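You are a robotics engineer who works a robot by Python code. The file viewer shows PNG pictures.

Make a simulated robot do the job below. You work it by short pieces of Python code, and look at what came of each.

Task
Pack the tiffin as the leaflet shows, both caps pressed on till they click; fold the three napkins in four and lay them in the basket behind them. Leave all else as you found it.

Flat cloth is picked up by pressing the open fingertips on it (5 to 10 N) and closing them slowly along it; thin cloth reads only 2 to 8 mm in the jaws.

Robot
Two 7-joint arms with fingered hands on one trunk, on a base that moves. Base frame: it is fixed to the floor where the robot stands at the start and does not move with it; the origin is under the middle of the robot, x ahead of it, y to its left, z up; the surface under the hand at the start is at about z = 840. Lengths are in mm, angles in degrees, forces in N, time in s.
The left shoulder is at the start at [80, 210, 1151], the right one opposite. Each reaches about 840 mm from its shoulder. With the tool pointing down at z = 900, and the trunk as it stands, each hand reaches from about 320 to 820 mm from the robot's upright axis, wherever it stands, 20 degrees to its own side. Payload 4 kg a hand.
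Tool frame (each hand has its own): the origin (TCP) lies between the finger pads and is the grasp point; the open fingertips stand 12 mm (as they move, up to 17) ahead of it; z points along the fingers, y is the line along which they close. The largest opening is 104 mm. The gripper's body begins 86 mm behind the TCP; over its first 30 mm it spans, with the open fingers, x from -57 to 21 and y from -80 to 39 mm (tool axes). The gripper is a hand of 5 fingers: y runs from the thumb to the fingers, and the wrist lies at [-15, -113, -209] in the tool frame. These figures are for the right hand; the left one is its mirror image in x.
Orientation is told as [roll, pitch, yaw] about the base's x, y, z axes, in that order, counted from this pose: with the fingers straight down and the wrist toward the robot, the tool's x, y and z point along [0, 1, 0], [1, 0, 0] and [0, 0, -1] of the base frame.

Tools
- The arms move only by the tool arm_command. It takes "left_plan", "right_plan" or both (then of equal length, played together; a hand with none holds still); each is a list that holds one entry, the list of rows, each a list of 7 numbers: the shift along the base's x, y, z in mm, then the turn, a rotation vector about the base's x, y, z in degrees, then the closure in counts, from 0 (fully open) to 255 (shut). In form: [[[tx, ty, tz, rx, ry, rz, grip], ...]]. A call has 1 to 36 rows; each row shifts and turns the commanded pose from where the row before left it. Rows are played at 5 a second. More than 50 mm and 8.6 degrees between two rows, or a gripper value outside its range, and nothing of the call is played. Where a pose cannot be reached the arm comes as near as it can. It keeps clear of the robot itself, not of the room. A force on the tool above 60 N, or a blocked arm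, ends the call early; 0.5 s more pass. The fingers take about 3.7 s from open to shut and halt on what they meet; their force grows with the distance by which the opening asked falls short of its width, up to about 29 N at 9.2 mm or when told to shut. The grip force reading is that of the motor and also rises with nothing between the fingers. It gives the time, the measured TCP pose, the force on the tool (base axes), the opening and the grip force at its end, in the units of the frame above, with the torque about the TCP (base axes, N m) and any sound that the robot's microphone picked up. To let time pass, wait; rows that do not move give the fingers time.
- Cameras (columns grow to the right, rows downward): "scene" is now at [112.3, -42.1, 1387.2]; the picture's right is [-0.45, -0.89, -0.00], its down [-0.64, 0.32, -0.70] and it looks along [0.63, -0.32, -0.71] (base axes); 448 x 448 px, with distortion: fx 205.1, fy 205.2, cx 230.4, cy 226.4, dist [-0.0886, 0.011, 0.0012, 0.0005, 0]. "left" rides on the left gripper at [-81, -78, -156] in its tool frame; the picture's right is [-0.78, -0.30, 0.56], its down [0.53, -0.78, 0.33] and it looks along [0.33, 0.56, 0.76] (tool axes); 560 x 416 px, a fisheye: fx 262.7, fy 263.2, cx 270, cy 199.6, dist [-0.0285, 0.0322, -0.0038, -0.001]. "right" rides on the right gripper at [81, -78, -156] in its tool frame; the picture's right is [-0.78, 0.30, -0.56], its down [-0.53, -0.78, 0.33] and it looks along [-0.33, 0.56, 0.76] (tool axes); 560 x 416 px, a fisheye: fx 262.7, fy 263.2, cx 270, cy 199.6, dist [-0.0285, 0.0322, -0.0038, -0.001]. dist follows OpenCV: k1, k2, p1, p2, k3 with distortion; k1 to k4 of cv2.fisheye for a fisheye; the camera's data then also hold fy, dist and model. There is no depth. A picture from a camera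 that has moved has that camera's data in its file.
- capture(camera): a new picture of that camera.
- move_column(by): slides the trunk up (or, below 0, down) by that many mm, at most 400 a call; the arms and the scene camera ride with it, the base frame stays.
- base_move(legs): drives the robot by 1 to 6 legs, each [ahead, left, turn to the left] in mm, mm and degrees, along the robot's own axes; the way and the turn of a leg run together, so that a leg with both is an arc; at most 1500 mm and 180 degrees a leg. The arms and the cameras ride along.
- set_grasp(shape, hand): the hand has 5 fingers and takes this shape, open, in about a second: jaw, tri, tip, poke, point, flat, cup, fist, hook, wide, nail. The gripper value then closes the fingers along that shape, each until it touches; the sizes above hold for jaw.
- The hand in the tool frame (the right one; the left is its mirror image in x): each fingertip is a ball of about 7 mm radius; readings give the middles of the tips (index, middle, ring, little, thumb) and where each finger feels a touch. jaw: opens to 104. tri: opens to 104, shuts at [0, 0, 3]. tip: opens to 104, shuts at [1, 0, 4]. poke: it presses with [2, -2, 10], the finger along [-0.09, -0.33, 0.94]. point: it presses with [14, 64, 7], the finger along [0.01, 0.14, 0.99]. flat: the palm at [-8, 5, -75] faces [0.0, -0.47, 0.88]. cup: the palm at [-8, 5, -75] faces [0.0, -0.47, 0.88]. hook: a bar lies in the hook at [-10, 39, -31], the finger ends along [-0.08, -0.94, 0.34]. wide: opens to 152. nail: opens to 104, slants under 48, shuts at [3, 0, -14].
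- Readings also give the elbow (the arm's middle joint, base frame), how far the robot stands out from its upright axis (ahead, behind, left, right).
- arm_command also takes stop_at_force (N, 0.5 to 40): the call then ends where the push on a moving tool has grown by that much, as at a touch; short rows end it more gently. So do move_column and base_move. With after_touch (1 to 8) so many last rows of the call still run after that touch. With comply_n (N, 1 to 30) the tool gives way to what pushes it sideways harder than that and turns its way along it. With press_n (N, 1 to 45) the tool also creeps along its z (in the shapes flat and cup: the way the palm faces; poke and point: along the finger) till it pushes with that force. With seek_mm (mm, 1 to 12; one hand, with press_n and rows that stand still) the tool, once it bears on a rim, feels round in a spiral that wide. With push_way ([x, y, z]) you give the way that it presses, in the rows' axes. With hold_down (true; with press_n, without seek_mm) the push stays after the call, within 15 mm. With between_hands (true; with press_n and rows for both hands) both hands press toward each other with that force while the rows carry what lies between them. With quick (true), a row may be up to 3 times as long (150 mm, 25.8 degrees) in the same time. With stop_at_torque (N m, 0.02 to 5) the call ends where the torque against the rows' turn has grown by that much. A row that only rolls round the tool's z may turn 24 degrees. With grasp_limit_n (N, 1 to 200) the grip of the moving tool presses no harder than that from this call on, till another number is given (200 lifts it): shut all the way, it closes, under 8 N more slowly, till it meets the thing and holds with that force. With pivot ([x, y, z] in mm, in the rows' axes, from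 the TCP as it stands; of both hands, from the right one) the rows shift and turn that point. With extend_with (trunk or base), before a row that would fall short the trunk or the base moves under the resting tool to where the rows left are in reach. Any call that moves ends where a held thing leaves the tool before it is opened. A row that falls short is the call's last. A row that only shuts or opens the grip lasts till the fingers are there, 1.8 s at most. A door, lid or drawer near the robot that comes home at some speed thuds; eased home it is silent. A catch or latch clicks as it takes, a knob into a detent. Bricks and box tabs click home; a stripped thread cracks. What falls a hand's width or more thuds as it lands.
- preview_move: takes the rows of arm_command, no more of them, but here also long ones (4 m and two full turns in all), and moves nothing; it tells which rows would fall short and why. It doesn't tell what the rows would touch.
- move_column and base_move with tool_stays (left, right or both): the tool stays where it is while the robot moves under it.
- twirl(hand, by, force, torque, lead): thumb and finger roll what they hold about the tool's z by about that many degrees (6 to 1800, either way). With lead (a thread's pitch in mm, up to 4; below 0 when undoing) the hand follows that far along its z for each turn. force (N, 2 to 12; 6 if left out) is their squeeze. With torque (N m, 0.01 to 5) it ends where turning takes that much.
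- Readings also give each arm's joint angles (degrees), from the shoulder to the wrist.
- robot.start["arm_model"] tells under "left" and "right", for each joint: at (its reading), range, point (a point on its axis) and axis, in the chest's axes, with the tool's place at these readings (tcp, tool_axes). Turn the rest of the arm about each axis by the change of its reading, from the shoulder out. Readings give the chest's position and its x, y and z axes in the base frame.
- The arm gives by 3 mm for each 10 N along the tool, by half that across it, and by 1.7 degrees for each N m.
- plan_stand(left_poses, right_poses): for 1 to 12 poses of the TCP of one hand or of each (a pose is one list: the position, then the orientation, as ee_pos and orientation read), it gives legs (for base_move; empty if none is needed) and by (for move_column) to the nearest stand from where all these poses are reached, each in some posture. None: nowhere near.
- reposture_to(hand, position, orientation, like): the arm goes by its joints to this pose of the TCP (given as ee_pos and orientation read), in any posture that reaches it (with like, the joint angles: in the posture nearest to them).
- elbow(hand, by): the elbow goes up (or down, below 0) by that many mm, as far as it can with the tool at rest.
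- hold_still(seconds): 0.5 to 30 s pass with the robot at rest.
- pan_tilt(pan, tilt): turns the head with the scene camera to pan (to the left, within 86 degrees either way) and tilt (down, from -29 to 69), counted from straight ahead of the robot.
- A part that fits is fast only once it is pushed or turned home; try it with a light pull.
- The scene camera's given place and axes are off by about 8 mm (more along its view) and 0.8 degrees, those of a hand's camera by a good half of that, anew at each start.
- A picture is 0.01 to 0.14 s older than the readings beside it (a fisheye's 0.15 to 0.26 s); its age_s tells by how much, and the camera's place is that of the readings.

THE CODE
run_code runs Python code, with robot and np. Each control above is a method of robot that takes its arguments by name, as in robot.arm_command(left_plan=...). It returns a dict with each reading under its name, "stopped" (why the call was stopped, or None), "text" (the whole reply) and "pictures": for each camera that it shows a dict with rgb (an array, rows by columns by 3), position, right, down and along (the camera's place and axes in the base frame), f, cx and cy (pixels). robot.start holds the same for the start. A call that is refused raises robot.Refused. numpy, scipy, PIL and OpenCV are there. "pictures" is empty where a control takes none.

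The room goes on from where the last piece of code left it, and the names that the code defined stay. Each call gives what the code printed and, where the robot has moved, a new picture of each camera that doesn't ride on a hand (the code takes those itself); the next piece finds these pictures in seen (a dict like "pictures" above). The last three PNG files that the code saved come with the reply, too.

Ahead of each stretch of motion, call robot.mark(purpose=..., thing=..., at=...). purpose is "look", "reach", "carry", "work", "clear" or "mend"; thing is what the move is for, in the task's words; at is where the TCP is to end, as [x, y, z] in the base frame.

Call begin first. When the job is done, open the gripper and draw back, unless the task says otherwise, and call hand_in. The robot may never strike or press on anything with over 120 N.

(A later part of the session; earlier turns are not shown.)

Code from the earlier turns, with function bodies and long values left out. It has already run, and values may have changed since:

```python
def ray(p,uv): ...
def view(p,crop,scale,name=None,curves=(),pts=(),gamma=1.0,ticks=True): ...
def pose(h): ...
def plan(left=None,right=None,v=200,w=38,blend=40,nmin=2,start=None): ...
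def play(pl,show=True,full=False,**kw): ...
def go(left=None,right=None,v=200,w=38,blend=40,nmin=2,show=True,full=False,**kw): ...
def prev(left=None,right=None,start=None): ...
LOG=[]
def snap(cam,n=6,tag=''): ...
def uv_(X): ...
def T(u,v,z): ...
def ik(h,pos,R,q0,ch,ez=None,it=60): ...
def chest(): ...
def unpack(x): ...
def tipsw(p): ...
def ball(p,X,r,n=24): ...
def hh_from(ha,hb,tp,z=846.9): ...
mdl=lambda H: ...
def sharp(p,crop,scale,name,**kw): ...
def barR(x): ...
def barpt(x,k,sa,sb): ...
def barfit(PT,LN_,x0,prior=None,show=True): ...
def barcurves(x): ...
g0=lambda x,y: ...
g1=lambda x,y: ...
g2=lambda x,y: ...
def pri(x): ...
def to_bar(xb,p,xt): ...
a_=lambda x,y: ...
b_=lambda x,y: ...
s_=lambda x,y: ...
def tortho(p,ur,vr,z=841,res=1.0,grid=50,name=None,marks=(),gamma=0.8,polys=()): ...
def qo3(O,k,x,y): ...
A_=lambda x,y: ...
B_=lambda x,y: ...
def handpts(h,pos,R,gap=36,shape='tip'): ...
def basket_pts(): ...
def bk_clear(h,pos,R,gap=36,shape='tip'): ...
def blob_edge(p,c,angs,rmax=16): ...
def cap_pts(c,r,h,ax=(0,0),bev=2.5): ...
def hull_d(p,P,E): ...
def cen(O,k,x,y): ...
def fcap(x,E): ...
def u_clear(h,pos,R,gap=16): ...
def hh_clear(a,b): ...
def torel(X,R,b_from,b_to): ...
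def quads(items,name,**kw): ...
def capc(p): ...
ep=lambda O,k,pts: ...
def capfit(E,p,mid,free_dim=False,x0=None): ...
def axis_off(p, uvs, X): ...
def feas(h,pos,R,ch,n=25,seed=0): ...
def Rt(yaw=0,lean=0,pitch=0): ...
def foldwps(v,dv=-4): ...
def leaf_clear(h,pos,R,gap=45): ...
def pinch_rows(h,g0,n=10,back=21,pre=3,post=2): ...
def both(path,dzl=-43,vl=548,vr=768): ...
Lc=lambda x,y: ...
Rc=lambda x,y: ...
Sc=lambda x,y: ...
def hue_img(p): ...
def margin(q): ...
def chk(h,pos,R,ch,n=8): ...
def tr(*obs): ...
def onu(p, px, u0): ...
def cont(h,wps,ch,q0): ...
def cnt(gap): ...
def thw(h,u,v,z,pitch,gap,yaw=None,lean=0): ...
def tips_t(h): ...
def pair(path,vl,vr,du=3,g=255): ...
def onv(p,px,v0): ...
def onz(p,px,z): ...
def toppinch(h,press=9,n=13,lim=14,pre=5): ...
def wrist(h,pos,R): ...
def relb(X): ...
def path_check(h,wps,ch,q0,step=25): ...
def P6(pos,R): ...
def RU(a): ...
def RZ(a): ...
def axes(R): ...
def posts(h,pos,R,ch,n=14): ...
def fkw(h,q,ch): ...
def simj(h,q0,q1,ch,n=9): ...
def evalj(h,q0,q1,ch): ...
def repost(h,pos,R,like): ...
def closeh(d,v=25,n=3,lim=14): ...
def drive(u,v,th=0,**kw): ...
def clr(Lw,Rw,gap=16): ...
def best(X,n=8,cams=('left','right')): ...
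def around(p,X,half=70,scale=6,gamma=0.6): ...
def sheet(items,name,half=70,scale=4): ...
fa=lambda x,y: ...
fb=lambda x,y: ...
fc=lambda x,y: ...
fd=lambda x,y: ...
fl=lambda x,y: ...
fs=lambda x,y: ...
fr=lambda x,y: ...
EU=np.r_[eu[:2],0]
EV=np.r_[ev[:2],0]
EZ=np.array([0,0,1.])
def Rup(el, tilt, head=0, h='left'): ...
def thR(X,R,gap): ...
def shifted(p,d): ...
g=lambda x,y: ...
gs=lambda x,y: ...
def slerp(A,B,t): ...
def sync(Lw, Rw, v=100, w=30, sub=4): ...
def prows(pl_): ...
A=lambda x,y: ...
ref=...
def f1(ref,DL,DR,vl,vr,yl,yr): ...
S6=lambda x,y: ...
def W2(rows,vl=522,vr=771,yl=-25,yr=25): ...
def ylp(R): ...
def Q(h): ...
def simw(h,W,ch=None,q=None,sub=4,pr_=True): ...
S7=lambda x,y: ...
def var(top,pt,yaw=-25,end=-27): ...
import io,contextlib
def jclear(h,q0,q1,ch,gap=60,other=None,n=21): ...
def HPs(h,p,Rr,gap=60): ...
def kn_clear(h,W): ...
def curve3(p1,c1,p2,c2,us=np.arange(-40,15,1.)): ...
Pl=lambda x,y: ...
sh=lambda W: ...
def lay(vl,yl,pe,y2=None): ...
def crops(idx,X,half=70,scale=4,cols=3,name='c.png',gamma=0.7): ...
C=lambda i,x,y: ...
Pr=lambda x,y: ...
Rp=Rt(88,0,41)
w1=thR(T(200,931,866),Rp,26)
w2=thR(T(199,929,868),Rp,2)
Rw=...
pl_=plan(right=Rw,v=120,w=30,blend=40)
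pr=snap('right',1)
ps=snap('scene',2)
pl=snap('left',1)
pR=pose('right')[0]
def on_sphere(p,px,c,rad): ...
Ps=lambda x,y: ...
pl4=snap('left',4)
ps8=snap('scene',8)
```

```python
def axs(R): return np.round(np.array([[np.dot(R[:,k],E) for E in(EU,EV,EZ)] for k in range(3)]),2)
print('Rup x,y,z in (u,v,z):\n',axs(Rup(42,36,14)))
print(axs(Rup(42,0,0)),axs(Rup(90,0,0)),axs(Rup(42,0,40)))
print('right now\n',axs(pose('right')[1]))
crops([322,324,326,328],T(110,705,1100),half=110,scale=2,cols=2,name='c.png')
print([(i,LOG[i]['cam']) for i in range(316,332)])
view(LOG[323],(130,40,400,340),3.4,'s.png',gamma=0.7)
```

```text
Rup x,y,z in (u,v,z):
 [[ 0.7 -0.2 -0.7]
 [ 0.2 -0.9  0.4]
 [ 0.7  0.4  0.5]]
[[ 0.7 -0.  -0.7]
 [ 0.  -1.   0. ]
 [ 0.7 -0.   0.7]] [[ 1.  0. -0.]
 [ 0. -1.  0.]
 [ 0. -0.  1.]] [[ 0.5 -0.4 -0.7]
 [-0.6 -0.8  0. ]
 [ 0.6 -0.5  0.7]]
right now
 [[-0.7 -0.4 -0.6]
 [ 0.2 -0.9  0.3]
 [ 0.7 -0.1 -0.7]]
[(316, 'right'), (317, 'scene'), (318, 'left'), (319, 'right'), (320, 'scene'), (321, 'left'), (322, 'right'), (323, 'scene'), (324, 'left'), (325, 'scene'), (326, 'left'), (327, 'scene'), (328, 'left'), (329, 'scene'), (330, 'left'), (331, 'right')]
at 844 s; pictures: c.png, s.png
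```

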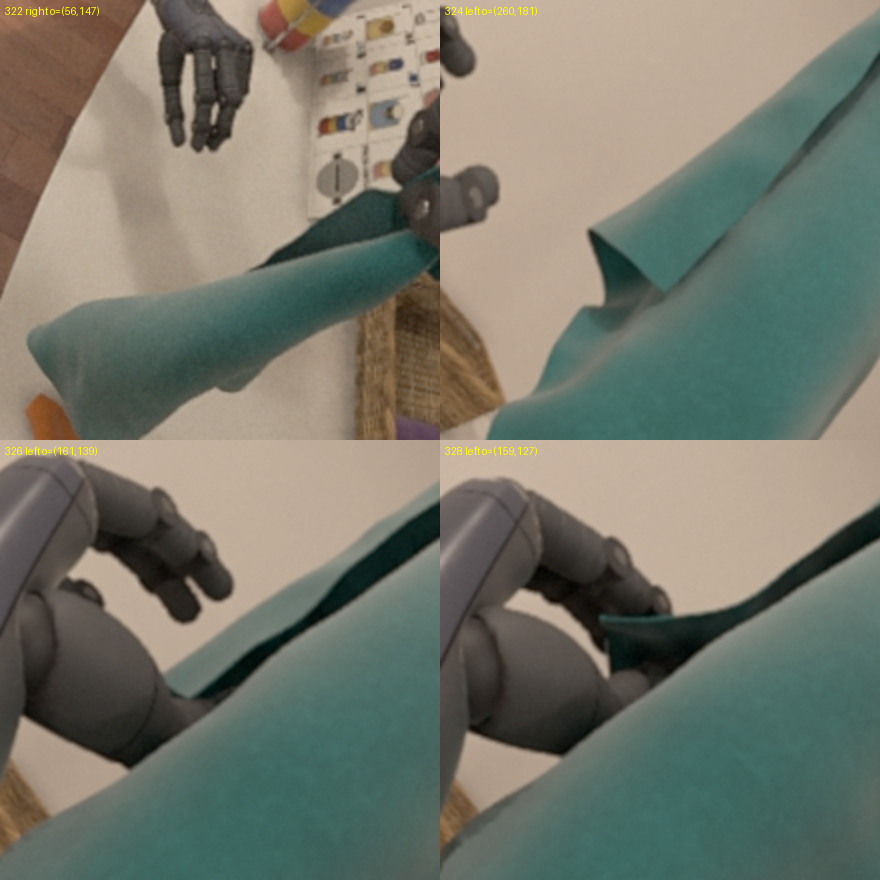

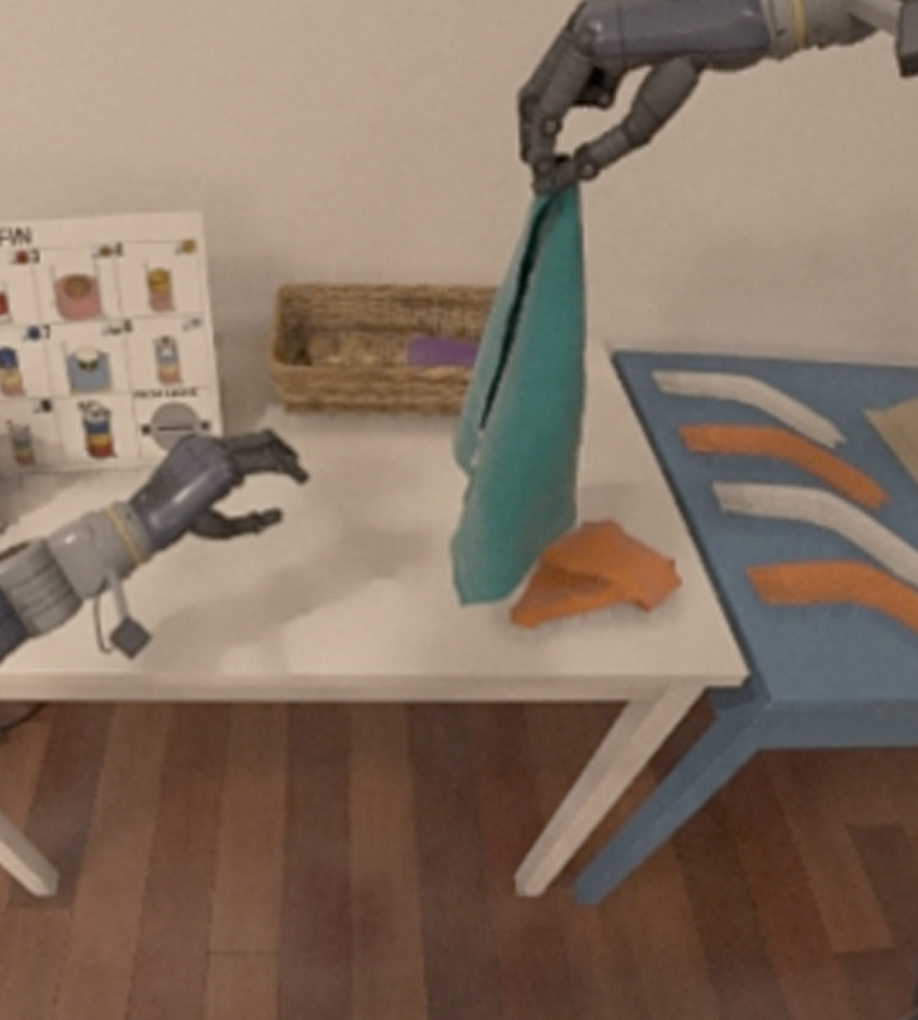

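```python
robot.mark(purpose="carry",thing="orange napkin (to the free part of the table)",at=[float(x) for x in T(100,770,1300)])
r=drive(-509,645,0)
print(uv_(pose('left')[0]),uv_(pose('right')[0]))
for yaw,lean,pit in[(105,-15,20),(120,-15,15),(135,-20,10),(120,-35,15)]:
    Rw=[(T(80,760,1310),Rt(yaw,lean,pit),255)]
    with contextlib.redirect_stdout(io.StringIO()):
        ok=prows(plan(right=Rw,v=100,w=30))
    print(yaw,lean,pit,ok); simw('right',Rw)
Lw=[(T(92,612,1020),Rup(30,36,5),cnt(36)),(T(110,700,1040),Rup(42,36,14),cnt(36))]
print(prows(plan(left=Lw,v=100,w=38))); simw('left',Lw);
```

```text
left pos [435.0, -492.5, 1011.1] ori [-0.4, -59.9, -68.2] F [-0.4, 4.9, 2.9] T [0.32, 0.25, -0.09] gap 34.4 gf 0.1
right pos [293.8, -619.4, 1300.6] ori [-42.2, -18.1, 61.7] F [-0.2, 0.7, -1.3] T [-0.29, -0.22, 0.42] gap 0.0 gf 14.2
t 847.5 base [-168.7, -409.0, -13.6] chest [-167.1, -408.2, 1211.9]
base [-508.9  648.5] -0.2
[  97.7  589.8 1011.1] [ -10.2  746.  1300.6]
105 -15 20 True
right [  80.  760. 1310.] [  17.  108.  -43.   21.  114. -107.  -79.] err 0.0 margin 8.0
120 -15 15 False
right [  80.  760. 1310.] [  -5.  122.  -60.    4.  112. -113. -111.] err 145.1 margin 2.0
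135 -20 10 False
right [  80.  760. 1310.] [ -14.  122.  -64.    4.  107. -113. -133.] err 216.7 margin 2.0
120 -35 15 True
right [  80.  760. 1310.] [  23.  102.  -39.   35.  115. -103.  -93.] err 0.0 margin 12.0
every row is in reach
True
left [  92.  612. 1020.] [ -71.   31.   78.   65.  162.  -46. -104.] err 0.0 margin 2.0
left [ 110.  700. 1040.] [ -52.   48.   70.   27.  155.  -79. -123.] err 0.0 margin 9.0
at 850 s; pictures: scene
```

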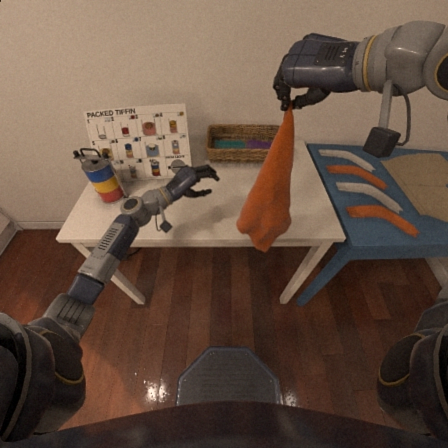

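```python
ch=chest()
def jpath_(h,q0,q1,n=9):
    for t in np.linspace(0,1,n):
        out=fkw(h,q0+(q1-q0)*t,ch); HP=HPs(h,out[0],out[1],36); U=np.array([uv_(x) for x in HP[0]])
        print('  ',round(t,2),np.round(uv_(out[0])),'zmin',round((U[:,2]-HP[1]).min()),'vmax',round((U[:,1]+HP[1]).max()),'umax',round((U[:,0]+HP[1]).max()))
for p,Rr,like in[(T(20,590,1000),Rup(15,36,-10),[40,40,-70,90,-60,40,60]),(T(20,600,1000),Rup(30,36,5),[40,20,-60,90,-80,50,60]),(T(40,580,1000),Rt(-55,0,60),[49,57,-91,74,-2,32,59])]:
    q1,e=ik('left',p,Rr,np.array(like,float),ch); print(np.round(uv_(p)),np.round(q1),round(float(e),1),round(margin(q1)))
    jpath_('left',Q('left'),q1,6)
    simw('left',[(T(40,700,1045),Rup(42,36,14),0)],q=q1,sub=1)
for yaw,lean,pit in[(112,-15,20),(120,-15,20),(130,-20,15)]:
    Rw=[(T(25,765,1320),Rt(yaw,lean,pit),255)]
    with contextlib.redirect_stdout(io.StringIO()):
        ok=prows(plan(right=Rw,v=100,w=30))
    print(yaw,lean,pit,ok); simw('right',Rw)
```

```text
[  20.  590. 1000.] [ 46. -12. -54.  94. -10.  18.  91.] 0.0 53
   0.0 [  96.  588. 1012.] zmin 974 vmax 608 umax 118
   0.2 [ 97. 590. 948.] zmin 922 vmax 605 umax 124
   0.4 [ 98. 582. 921.] zmin 898 vmax 594 umax 129
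   0.6 [ 91. 570. 927.] zmin 897 vmax 591 umax 120
   0.8 [ 65. 569. 959.] zmin 885 vmax 595 umax 92
   1.0 [  20.  590. 1000.] zmin 880 vmax 617 umax 47
left [  40.  700. 1045.] [ 105.  -40. -103.   50.  -16.   73.   57.] err 9.1 margin 2.0
[  20.  600. 1000.] [ 12.   4. -46.  75.  44.  57.  42.] 0.0 58
   0.0 [  96.  588. 1012.] zmin 974 vmax 608 umax 118
   0.2 [127. 603. 966.] zmin 938 vmax 617 umax 151
   0.4 [142. 604. 940.] zmin 913 vmax 618 umax 170
   0.6 [134. 598. 940.] zmin 883 vmax 620 umax 160
   0.8 [ 95. 593. 963.] zmin 853 vmax 621 umax 118
   1.0 [  20.  600. 1000.] zmin 824 vmax 632 umax 41
left [  40.  700. 1045.] [-17.  31. -50.  50.  69.  88.  27.] err 0.0 margin 27.0
[  40.  580. 1000.] [ 62.  54. -98.  87.  -5.  29.  58.] 0.0 45
   0.0 [  96.  588. 1012.] zmin 974 vmax 608 umax 118
   0.2 [122. 552. 957.] zmin 930 vmax 572 umax 145
   0.4 [146. 511. 954.] zmin 927 vmax 528 umax 172
   0.6 [150. 500. 987.] zmin 958 vmax 524 umax 173
   0.8 [ 116.  532. 1016.] zmin 969 vmax 548 umax 135
   1.0 [  40.  580. 1000.] zmin 962 vmax 600 umax 62
left [  40.  700. 1045.] [-17.  31. -51.  50.  70.  88.  26.] err 0.0 margin 27.0
112 -15 20 True
right [  25.  765. 1320.] [  23.  105.  -41.   36.  121. -111.  -72.] err 0.0 margin 4.0
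120 -15 20 True
right [  25.  765. 1320.] [  20.  111.  -60.   23.  138. -113.  -84.] err 14.6 margin 2.0
130 -20 15 True
right [  25.  765. 1320.] [  16.  116.  -73.   15.  146. -113.  -98.] err 46.9 margin 2.0
at 851 s; pictures: scene
```

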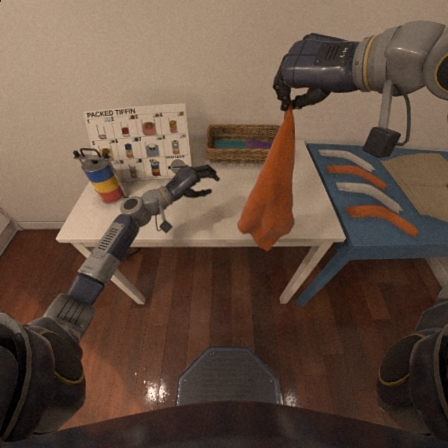

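```python
robot.mark(purpose="reach",thing="orange napkin (second corner)",at=[float(x) for x in T(40,700,1045)])
r=go(right=[(T(25,765,1320),Rt(112,-18,20),255)],v=80,w=25)
r=repost('left',T(40,580,1005),Rt(-55,0,60),[62,54,-98,87,-5,29,58])
pr=snap('right',1); ps=snap('scene',4); pl=snap('left',2)
view(pr,(0,0,560,416),2,'r.png',gamma=0.7)
view(ps,(190,40,340,280),4.5,'s.png',gamma=0.7)
view(pl,(260,0,560,260),4,'l.png',gamma=0.6)
print(uv_(pose('right')[0]),Q('right'),Q('left'))
```

```text
> right joints allow a turn about the tool's z of: [70.0, -10.0]
right pos [324.3, -646.1, 1320.0] ori [-18.0, -19.9, 98.7] F [-1.0, 2.4, 0.3] T [-0.33, -0.12, -0.1] gap 0.0 gf 14.0
t 854.3 base [-168.8, -409.0, -13.6] chest [-165.6, -408.6, 1215.1]
left pos [381.2, -469.2, 1004.9] ori [-0.1, -59.8, -68.2] F [-0.4, 4.6, 1.6] T [0.18, 0.13, -0.01] gap 34.4 gf 0.0
   tips [[-9.1, 25.1, 3.7], [8.8, 24.7, 4.2], [25.4, -6.7, -55.2], [35.8, -8.1, -62.5], [-0.2, -24.7, 2.9]] 
    q [63.4, 55.0, -98.7, 89.0, -4.3, 28.0, 58.8] elbow [103.0, -21.0, 1042.0]
t 859.1 base [-168.8, -409.0, -13.6] chest [-165.9, -408.5, 1211.9]
[  25.9  765.  1320.1] [  24.5  102.6  -36.8   41.5  117.8 -108.4  -70.4] [ 63.4  55.  -98.7  89.   -4.3  28.   58.8]
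at 859 s; pictures: scene, r.png, s.png, l.png
```

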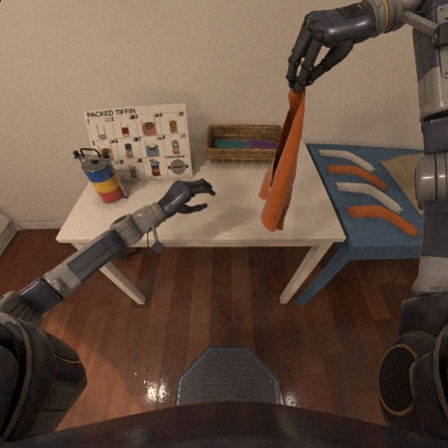

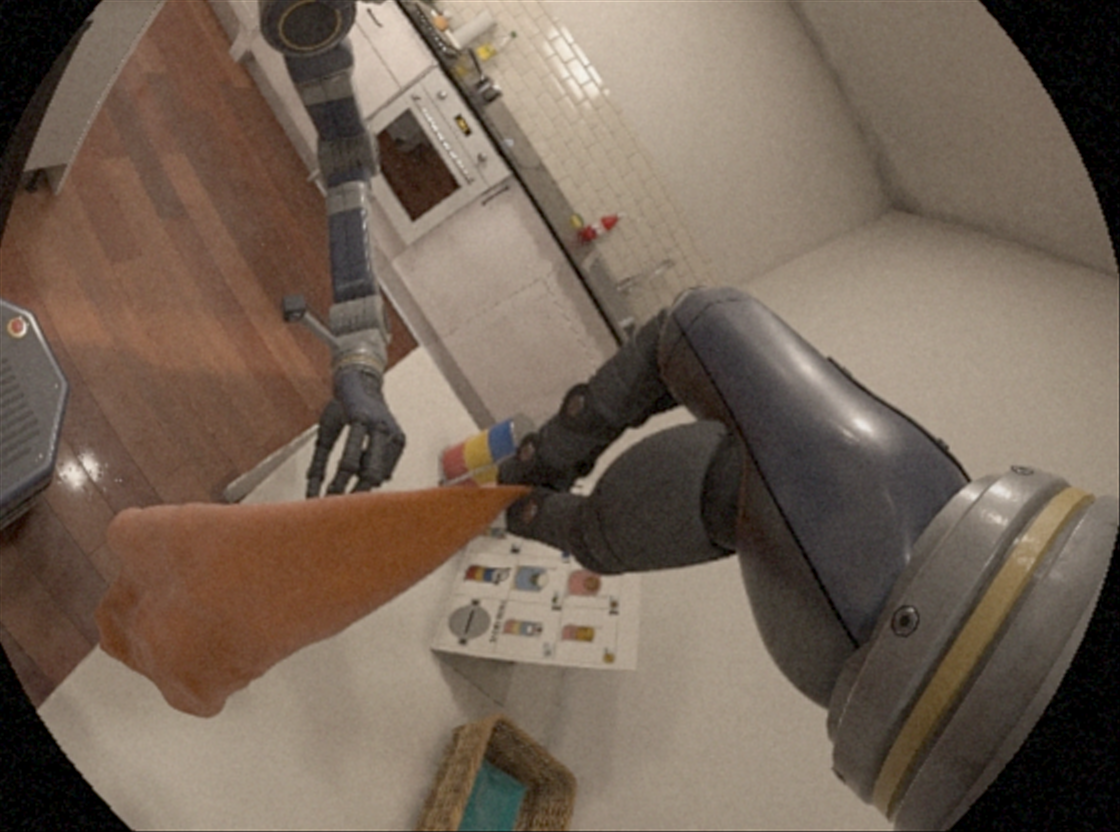

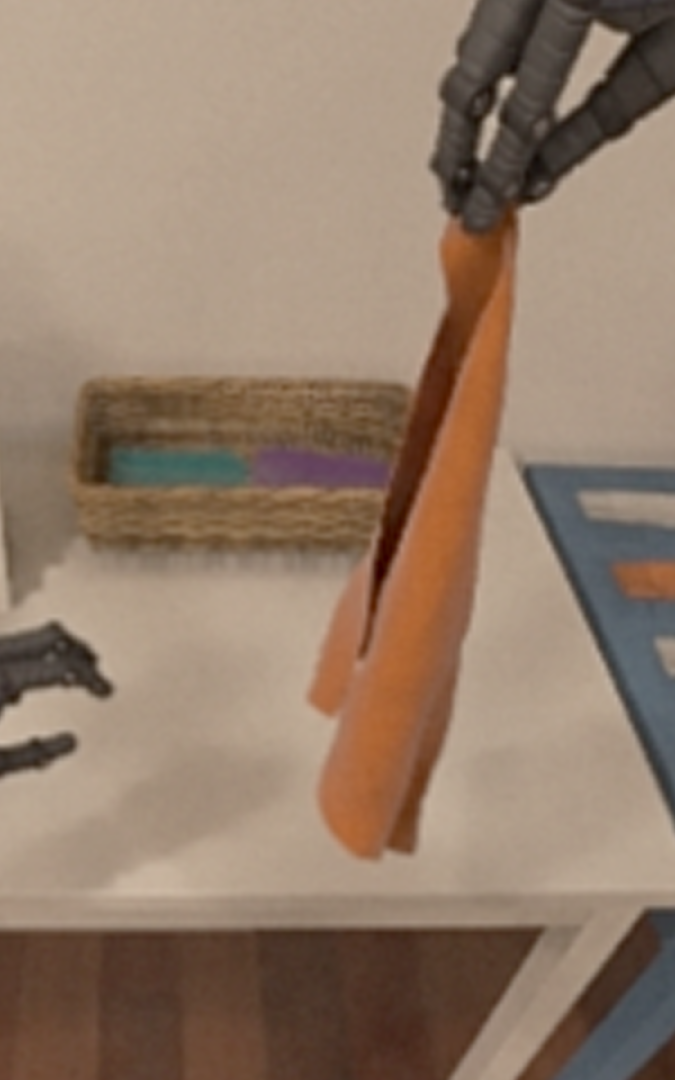

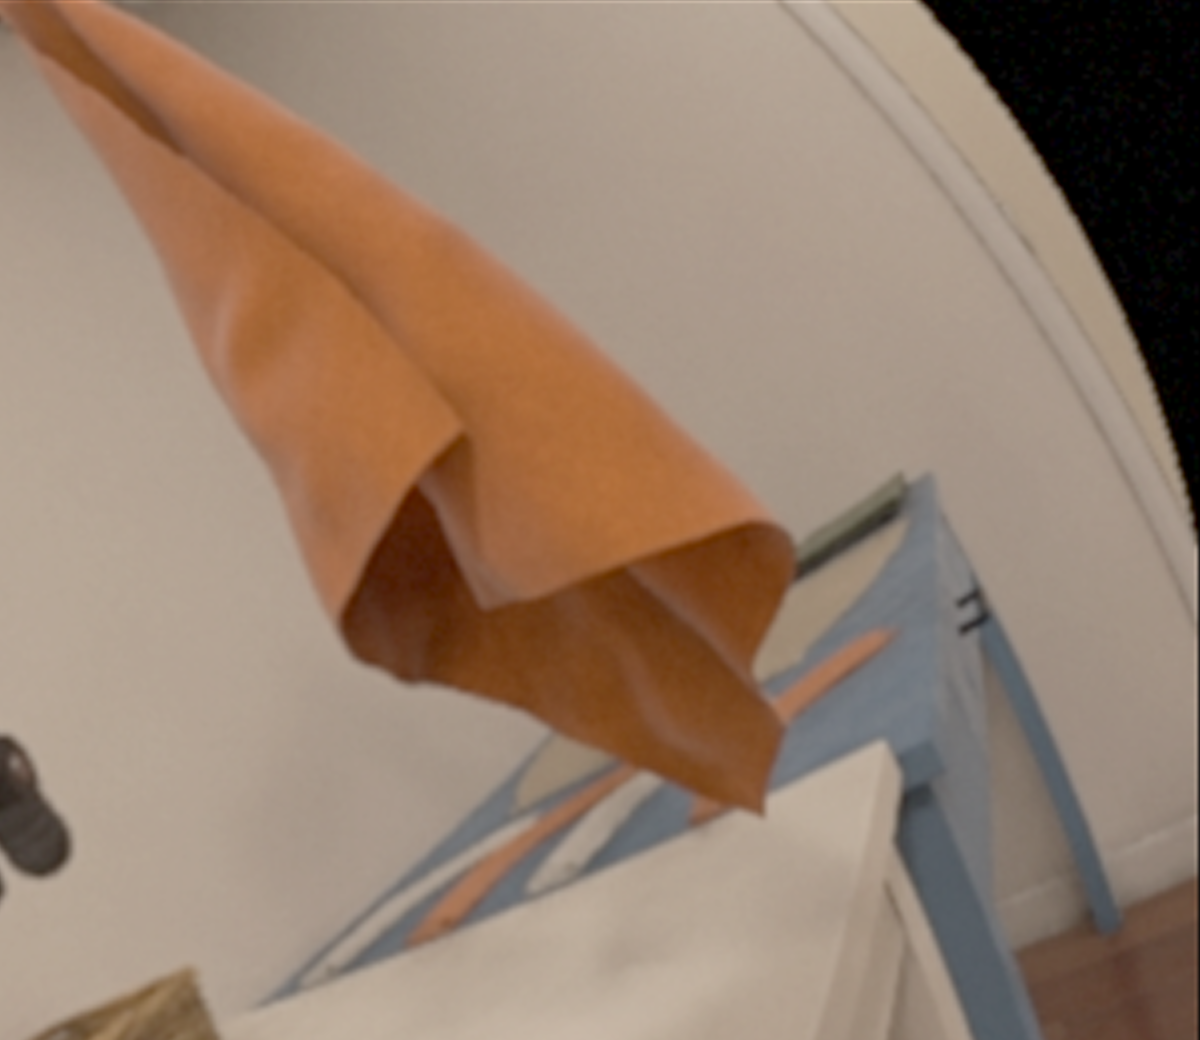

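```python
Pl=lambda x,y:(260+x/4,y/4); Ps=lambda x,y:(190+x/4.5,40+y/4.5)
print('tip',tr((pl,Pl(465,432)),(ps,Ps(333,717))))
print('hem',tr((pl,Pl(400,505)),(ps,Ps(308,700))),tr((pl,Pl(380,540)),(ps,Ps(308,700))),tr((pl,Pl(350,600)),(ps,Ps(308,700))))
hl=[(465,432),(440,456),(415,487),(385,535),(360,582),(341,622)]
hs=[(333,717),(320,709),(308,700),(312,680),(320,655),(330,630)]
for o_ in curve3(pl,[Pl(*p) for p in hl],ps,[Ps(*p) for p in hs]): print('low',o_)
ul=[(465,432),(410,365),(350,288),(290,238),(185,155)]
us=[(333,717),(345,685),(357,655),(368,610),(375,560),(390,480),(420,400)]
for o_ in curve3(pl,[Pl(*p) for p in ul],ps,[Ps(*p) for p in us]): print('up',o_)
nl=[(485,608),(560,588),(630,565),(700,538),(770,522)]
ns=[(345,700),(325,760),(319,800),(330,830),(355,855),(380,858)]
for o_ in curve3(pl,[Pl(*p) for p in nl],ps,[Ps(*p) for p in ns]): print('near lobe',o_)
print('bottom',tr((pl,Pl(764,815)),(ps,Ps(415,853))))
ps8=snap('scene',8); view(ps8,(245,150,300,240),12,'s.png',gamma=0.7)
```

```text
tip (array([ -13.2,  738.7, 1057.7]), [array([-1.7, -0.1]), array([0.3, 0.6])])
hem (array([   8.8,  726.3, 1051.1]), [array([-0.8, -0. ]), array([0.1, 0.3])]) (array([  17.9,  726.5, 1045.6]), [array([1.7, 0.1]), array([-0.3, -0.6])]) (array([  33.6,  727. , 1035.3]), [array([5.4, 0.1]), array([-1.1, -1.8])])
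low (array([ -13.,  739., 1058.]), np.float64(2.4))
low (array([  -6.,  736., 1055.]), np.float64(0.1))
low (array([   3.,  730., 1052.]), np.float64(0.1))
low (array([  18.,  728., 1047.]), np.float64(0.1))
low (array([  37.,  732., 1042.]), np.float64(0.1))
low (array([  53.,  736., 1036.]), np.float64(0.3))
up (array([ -13.,  739., 1058.]), np.float64(2.4))
up (array([ -13.,  740., 1080.]), np.float64(0.3))
up (array([ -11.,  745., 1109.]), np.float64(0.2))
up (array([  -6.,  746., 1133.]), np.float64(0.1))
up (array([   1.,  746., 1177.]), np.float64(0.8))
near lobe (array([  16.,  748., 1016.]), np.float64(0.4))
near lobe (array([ -12.,  739., 1010.]), np.float64(0.3))
near lobe (array([ -34.,  736., 1005.]), np.float64(0.1))
near lobe (array([ -52.,  741., 1001.]), np.float64(0.4))
near lobe (array([-65., 760., 994.]), np.float64(0.1))
bottom (array([  1.6, 822.1, 906.4]), [array([0.1, 0. ]), array([-0., -0.])])
at 859 s; pictures: s.png
```

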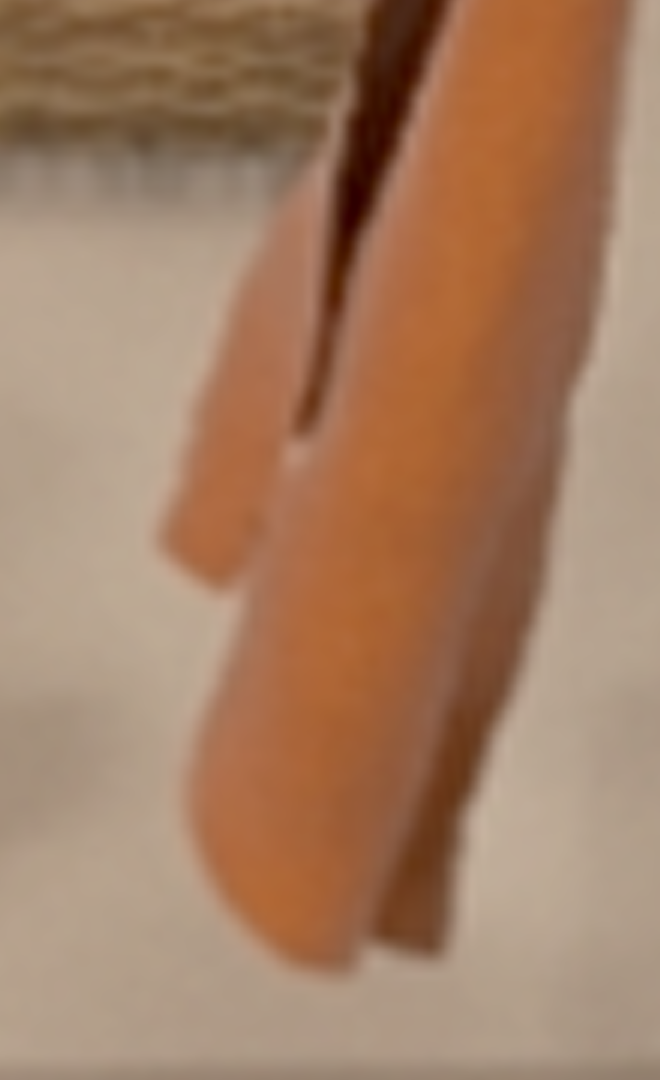

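```python
RU_=Rup(45,36,14); print(axs(RU_))
Lw=[(T(20,625,1010),slerp(pose('left')[1],RU_,0.55),cnt(36)),thR(T(10,712,1012),RU_,36),thR(T(24,738,1030),RU_,36)]
Lw2=[thR(T(20,739,1055),RU_,36),thR(T(6,739,1069),RU_,34)]
for w in Lw+Lw2:
    HP=HPs('left',w[0],w[1],36); U=np.array([uv_(x) for x in HP[0]]); d=np.hypot(np.maximum(3-U[:,0],0),np.maximum(U[:,2]-841,0))-HP[1]
    print(np.round(uv_(w[0])),'table',round(d.min()))
pl_=plan(left=Lw+Lw2,v=110,w=40,blend=20); print(prows(pl_))
simw('left',Lw+Lw2)
pl_=plan(left=Lw,v=100,w=38,blend=20); assert prows(pl_)
r=play(pl_)
ps=snap('scene',4); pl=snap('left',2)
view(ps,(220,130,310,250),8,'s.png',gamma=0.7)
view(pl,(160,100,460,400),3.5,'l.png',gamma=0.6)
print(uv_(pose('left')[0]),Q('left'),tips_t('left')[[0,1,4]],uv_(pose('right')[0]))
```

```text
[[ 0.7 -0.2 -0.7]
 [ 0.2 -0.9  0.4]
 [ 0.7  0.4  0.6]]
[  20.  625. 1010.] table 74
[  13.  688. 1021.] table 67
[  27.  714. 1039.] table 69
[  23.  715. 1064.] table 89
[   9.  716. 1078.] table 109
every row is in reach
True
left [  20.  625. 1010.] [ 50.  15. -80.  74.  11.  53.  42.] err 0.0 margin 57.0
left [  13.  688. 1021.] [-15.  28. -53.  48.  66.  93.  30.] err 0.0 margin 22.0
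left [  27.  714. 1039.] [-21.  33. -51.  44.  69.  93.  28.] err 0.0 margin 22.0
left [  23.  715. 1064.] [-18.  32. -52.  52.  68.  90.  23.] err 0.0 margin 25.0
left [   9.  716. 1078.] [-17.  30. -52.  57.  67.  89.  20.] err 0.0 margin 26.0
every row is in reach
  > left joints allow a turn about the tool's z of: [360.0, -120.0]
left pos [337.9, -596.9, 1039.2] ori [-129.1, -24.8, 63.6] F [-3.2, 4.3, 0.1] T [0.47, 0.72, -0.07] gap 34.4 gf 0.1
t 863.3 base [-168.8, -409.0, -13.6] chest [-166.2, -409.8, 1211.9]
[  27.5  713.9 1039.2] [-20.5  32.1 -50.1  45.5  67.8  92.7  27.8] [[  28.9  694.9 1058.3]
 [  41.5  692.3 1045.8]
 [  24.3  737.  1030.6]] [  25.7  766.5 1320. ]
at 863 s; pictures: scene, s.png, l.png
```

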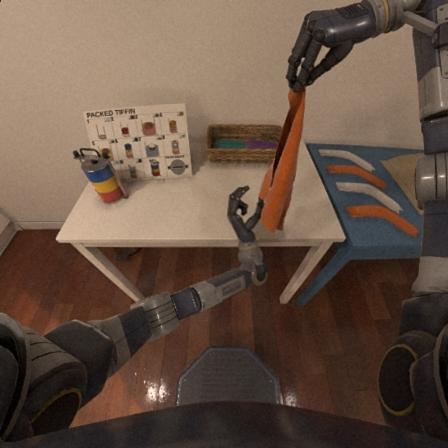

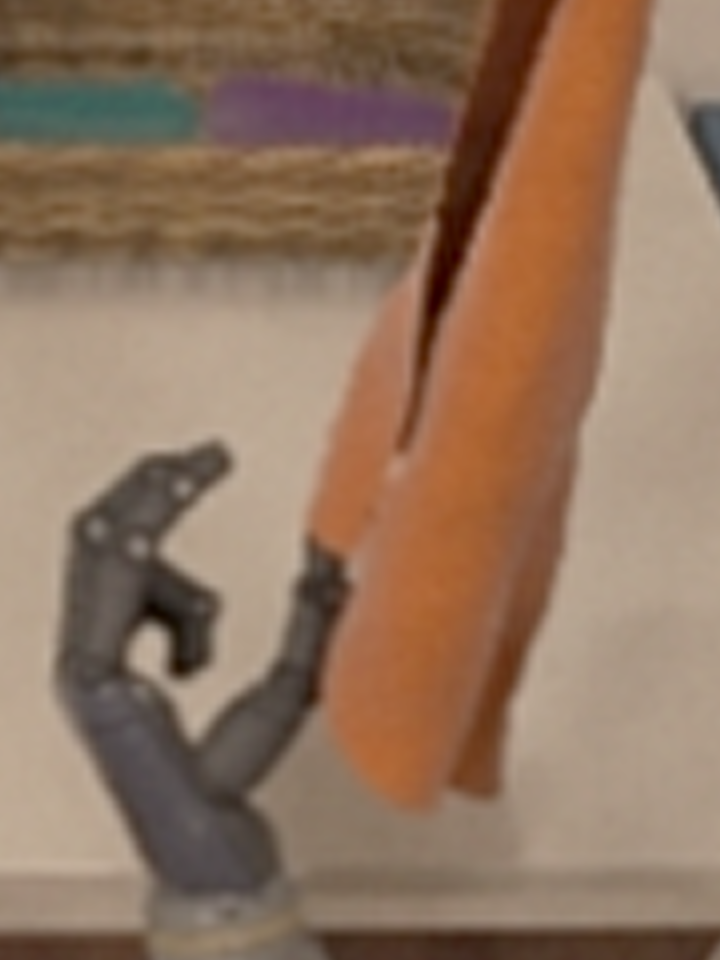

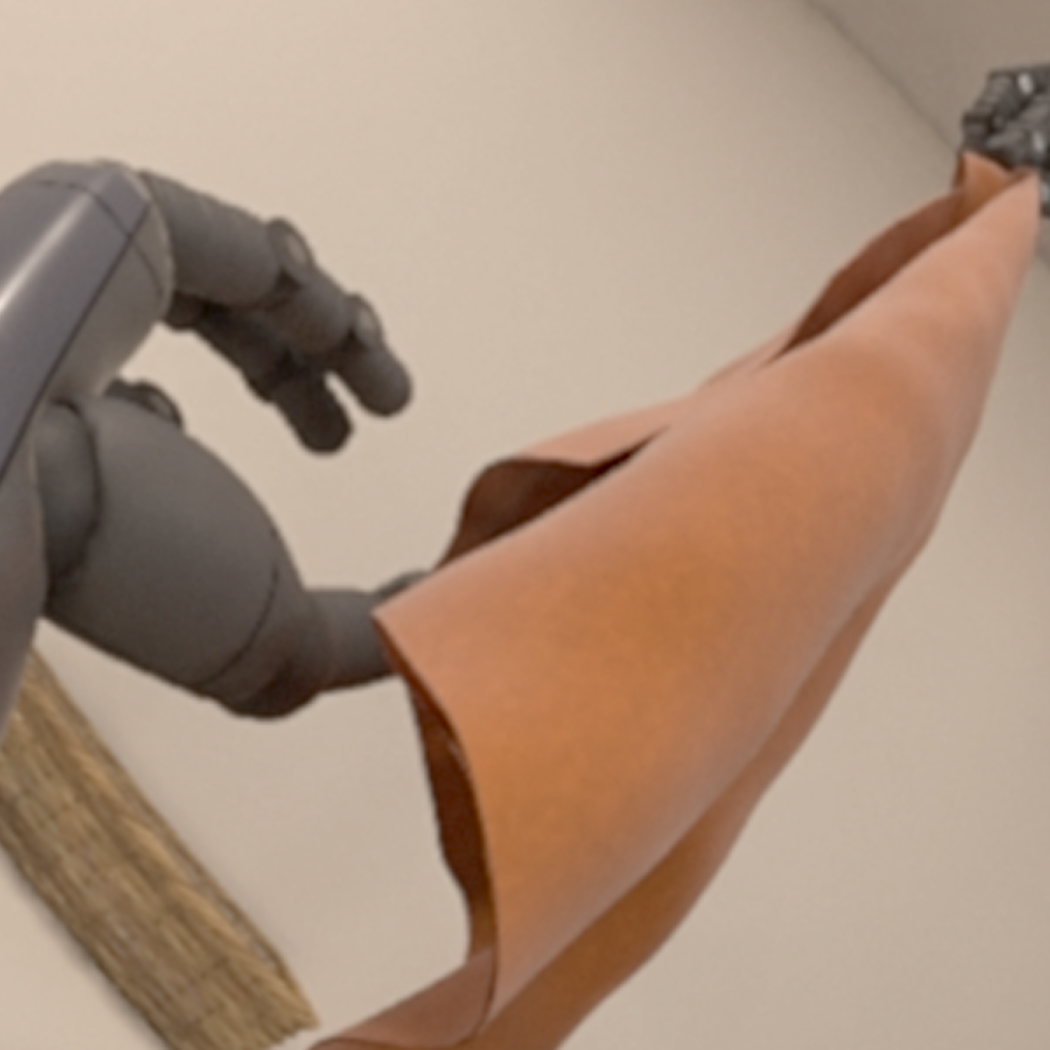

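```python
Pl=lambda x,y:(160+x/3.5,100+y/3.5); Ps=lambda x,y:(220+x/8,130+y/8)
tip,res=tr((pl,Pl(595,467)),(ps,Ps(345,558))); print(tip,res)
print(tr((pl,Pl(497,464)),(ps,Ps(308,533))))
dv=float(np.clip(tip[1]-739,-4,6)); du=float(np.clip(tip[0]+13,-5,5))
Lw2=[thR(T(21+du,740+dv,1055),RU_,36),thR(T(7+du,739+dv,1069),RU_,34)]
r=go(left=Lw2,v=30,blend=6)
ps=snap('scene',4); pl=snap('left',2)
view(ps,(220,130,310,250),8,'s.png',gamma=0.7)
view(pl,(200,160,380,340),5.5,'l.png',gamma=0.5)
print(uv_(pose('left')[0]),Q('left'),tips_t('left')[[0,1,4]])
```

```text
[ -14.   738.1 1059.1] [array([-1.7, -1.4]), array([0.5, 0. ])]
(array([   3.2,  726.7, 1053.5]), [array([-0.2, -0.2]), array([ 0.1, -0. ])])
  > left joints allow a turn about the tool's z of: [360.0, -120.0]
left pos [319.9, -593.2, 1077.5] ori [-129.1, -24.4, 63.6] F [-1.6, 2.7, 1.0] T [0.43, 0.56, -0.01] gap 34.4 gf 0.1
t 865.5 base [-168.8, -409.0, -13.6] chest [-166.3, -409.7, 1211.5]
[   9.1  714.4 1077.5] [-16.1  29.2 -52.4  58.5  66.4  88.6  19.6] [[  10.6  695.3 1096.4]
 [  23.1  692.8 1083.9]
 [   5.9  737.6 1069.1]]
at 866 s; pictures: scene, s.png, l.png
```

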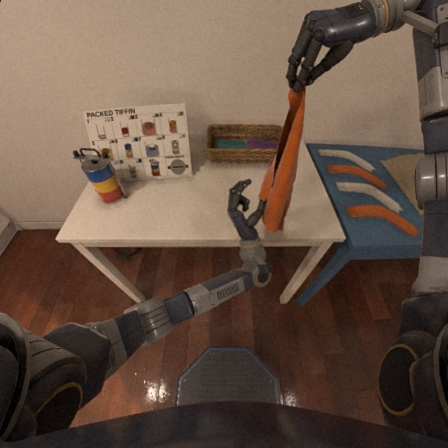

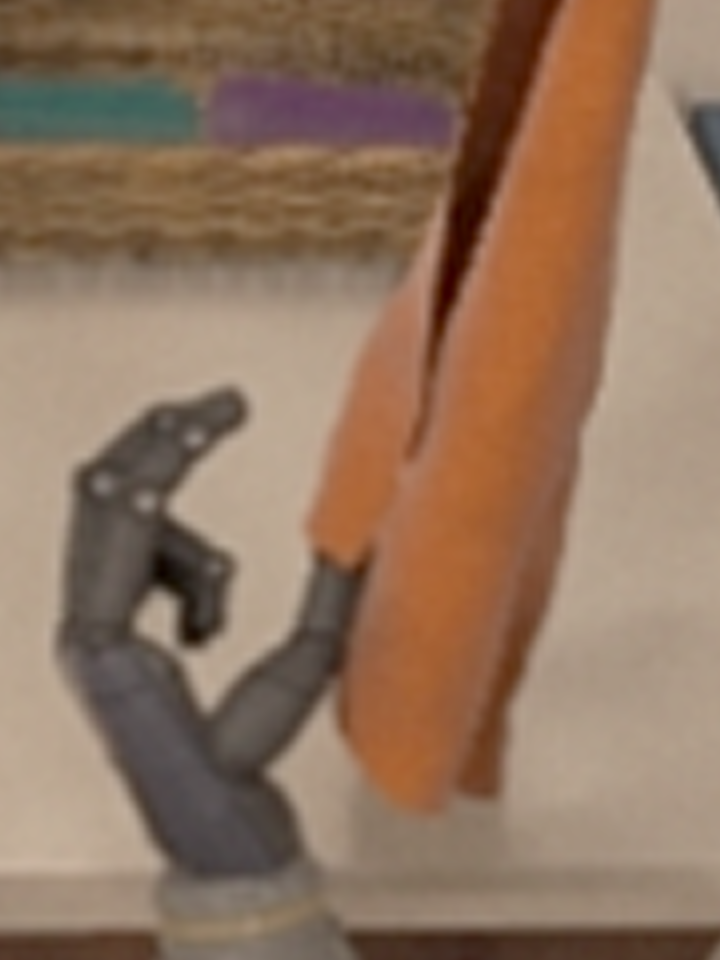

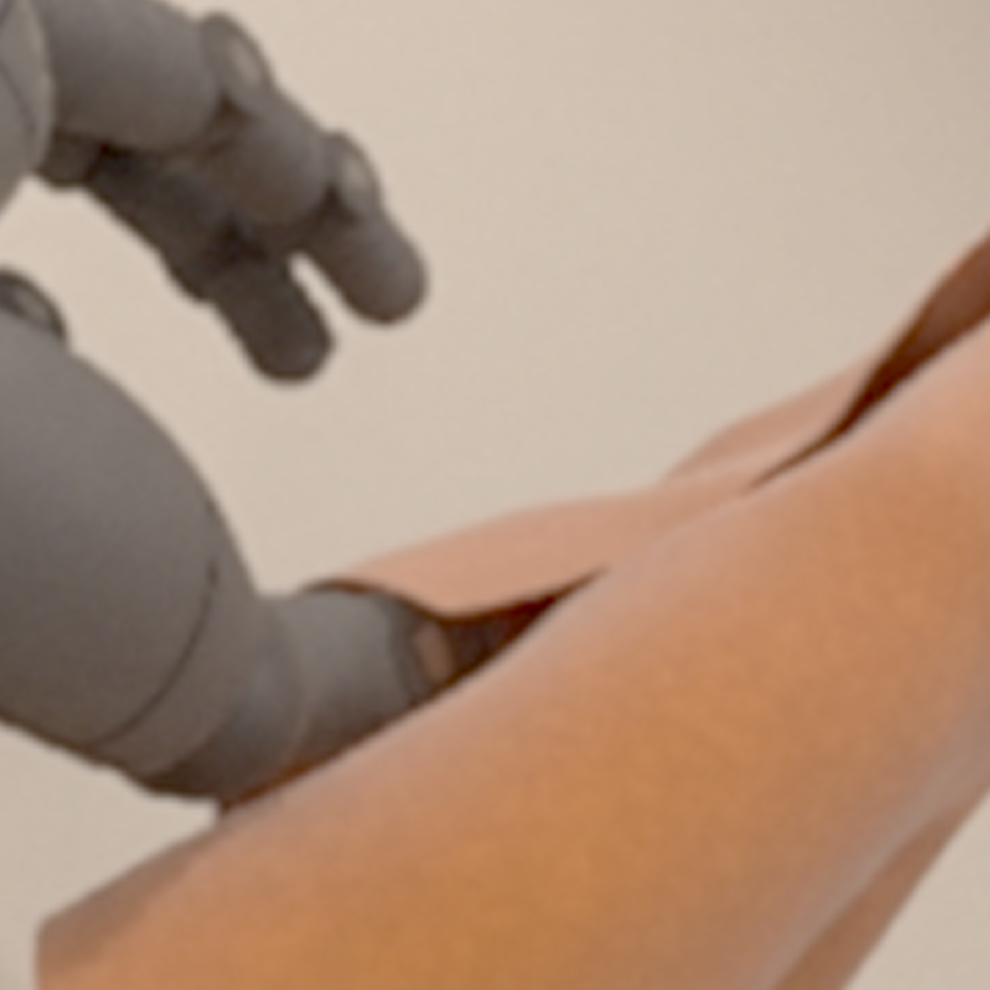

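```python
w=thR(T(5,735,1068),RU_,2)
r=closeh({'left':[(w[0],RU_,255)]})
ps=snap('scene',4); pl=snap('left',2)
view(ps,(220,130,310,250),8,'s.png',gamma=0.7)
view(pl,(200,160,380,340),5.5,'l.png',gamma=0.5)
print(uv_(pose('left')[0]),Q('left'),tips_t('left')[[0,1,4]],np.linalg.norm(pose('left')[0]-pose('right')[0]))
```

```text
> left joints allow a turn about the tool's z of: [360.0, -120.0]
left pos [313.1, -603.1, 1070.9] ori [-129.2, -24.3, 63.7] F [-1.8, 3.2, 1.5] T [0.36, 0.69, 0.05] gap 0.0 gf 13.9
    left_mean force [-1.83, 3.14, 1.45]
   tips [[-6.9, 3.4, 2.9], [6.6, 0.6, 5.5], [25.0, -6.4, -64.0], [36.1, -7.3, -70.7], [1.2, -11.8, 4.4]] 
    q [-19.3, 30.2, -51.8, 55.6, 67.4, 90.8, 19.9] elbow [84.0, -286.0, 946.0]
t 869.2 base [-168.8, -409.0, -13.6] chest [-166.3, -409.8, 1211.5]
[   4.8  725.6 1070.9] [-19.3  30.2 -51.8  55.6  67.4  90.8  19.9] [[   2.8  725.  1078.8]
 [  13.3  726.3 1069.7]
 [   6.3  737.8 1067.7]] 253.27824620365632
at 869 s; pictures: scene, s.png, l.png
```

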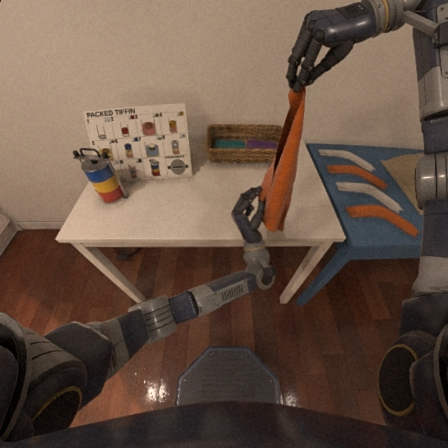

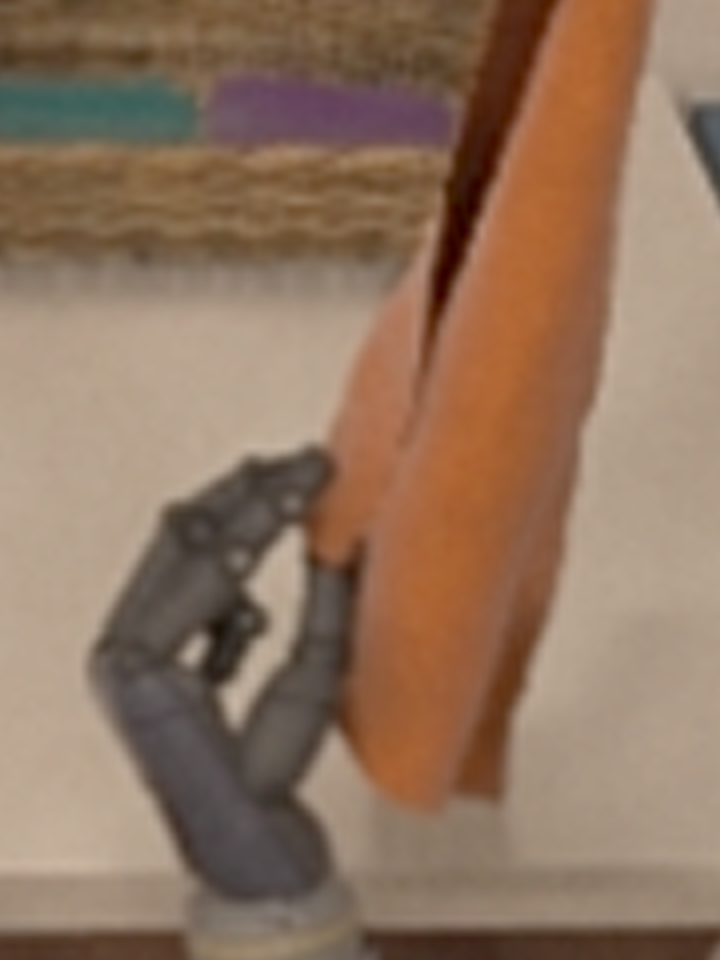

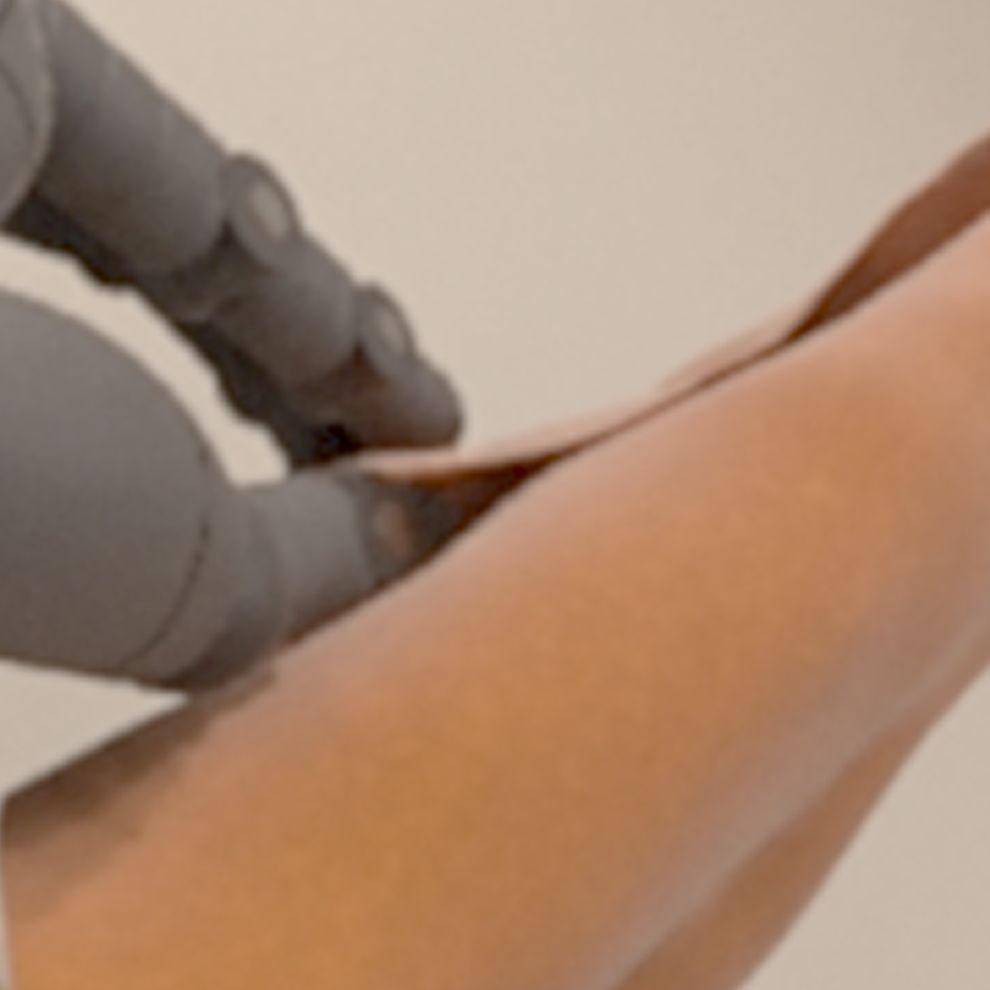

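```python
RL0=pose('left')[1]; RR0=pose('right')[1]; RL1=Rt(-35,0,45); RR1=Rt(48,0,45)
def spread(RL1,RR1,dist=252):
    Lw=[];Rw=[]
    for ph,zr,vr,t in[(25,1318,768,0.2),(45,1302,772,0.45),(62,1275,775,0.68),(77,1232,777,0.87),(90,1182,778,1.0)]:
        d=dist-3*np.sin(np.radians(2*ph))
        Rw.append((T(27+4*t,vr,zr),slerp(RR0,RR1,t),255))
        Lw.append((T(8+22*t,vr-d*np.sin(np.radians(ph)),zr-d*np.cos(np.radians(ph))),slerp(RL0,RL1,t),255))
    return Lw,Rw
Lw,Rw=spread(RL1,RR1)
simw('left',Lw,sub=6); simw('right',Rw)
clr(Lw,Rw,0)
pl_=sync(Lw,Rw,v=100,w=34); print(len(pl_['left']),prows(pl_))
Lf,Rf=f1(ref,12,20,522,772,[-33,-32,-30,-28,-26,-25,-25,-25,-25,-25],[45,45,42,40,38,36,34,32,30,30])
r=prev(left=Lw+Lf,right=Rw+Rf)
```

```text
left [  12.  662. 1092.] [ 17.  13. -60.  83.  46.  55.  15.] err 0.0 margin 60.0
left [  18.  596. 1126.] [ 62.   5. -76. 107. -20.  14.  67.] err 0.0 margin 40.0
left [  23.  555. 1158.] [ 70.  49. -88. 117. -15.  -9.  86.] err 0.0 margin 30.0
left [  27.  533. 1176.] [ 70.  85. -89. 118.   1. -13.  92.] err 0.0 margin 29.0
left [  30.  526. 1182.] [ 70. 107. -92. 115.  11.  -9.  95.] err 0.0 margin 17.0
right [  28.  768. 1318.] [ 30.  96. -35.  53. 117. -98. -60.] err 0.0 margin 17.0
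right [  29.  772. 1302.] [ 37.  87. -35.  69. 113. -84. -47.] err 0.0 margin 31.0
right [  30.  775. 1275.] [ 43.  78. -37.  84. 106. -72. -35.] err 0.0 margin 43.0
right [  30.  777. 1232.] [ 49.  68. -42.  96.  96. -62. -25.] err 0.0 margin 51.0
right [  31.  778. 1182.] [ 53.  57. -47. 104.  86. -56. -21.] err 0.0 margin 43.0
0 0 bk 445 556 hh 223 umax 66
0 0.33 bk 450 552 hh 217 umax 63
0 0.66 bk 453 549 hh 215 umax 64
0 1 bk 456 545 hh 216 umax 64
1 0 bk 456 545 hh 216 umax 64
1 0.33 bk 459 539 hh 212 umax 64
1 0.66 bk 462 533 hh 211 umax 63
1 1 bk 466 527 hh 212 umax 62
2 0 bk 466 527 hh 212 umax 62
2 0.33 bk 467 518 hh 210 umax 62
2 0.66 bk 469 509 hh 209 umax 60
2 1 bk 471 500 hh 211 umax 59
3 0 bk 471 500 hh 211 umax 59
3 0.33 bk 471 490 hh 209 umax 58
3 0.66 bk 472 481 hh 209 umax 57
3 1 bk 472 471 hh 211 umax 56
every row is in reach
18 True
every row is in reach
left fingertips at the last pose, as now bent (base frame): [[349.0, -412.0, 853.0], [358.0, -401.0, 850.0], [320.0, -348.0, 883.0], [324.0, -336.0, 886.0], [348.0, -401.0, 841.0]]
right fingertips at the last pose, as now bent (base frame): [[300.0, -636.0, 850.0], [307.0, -651.0, 851.0], [251.0, -686.0, 884.0], [251.0, -699.0, 886.0], [299.0, -647.0, 842.0]]
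at 869 s; pictures: scene
```

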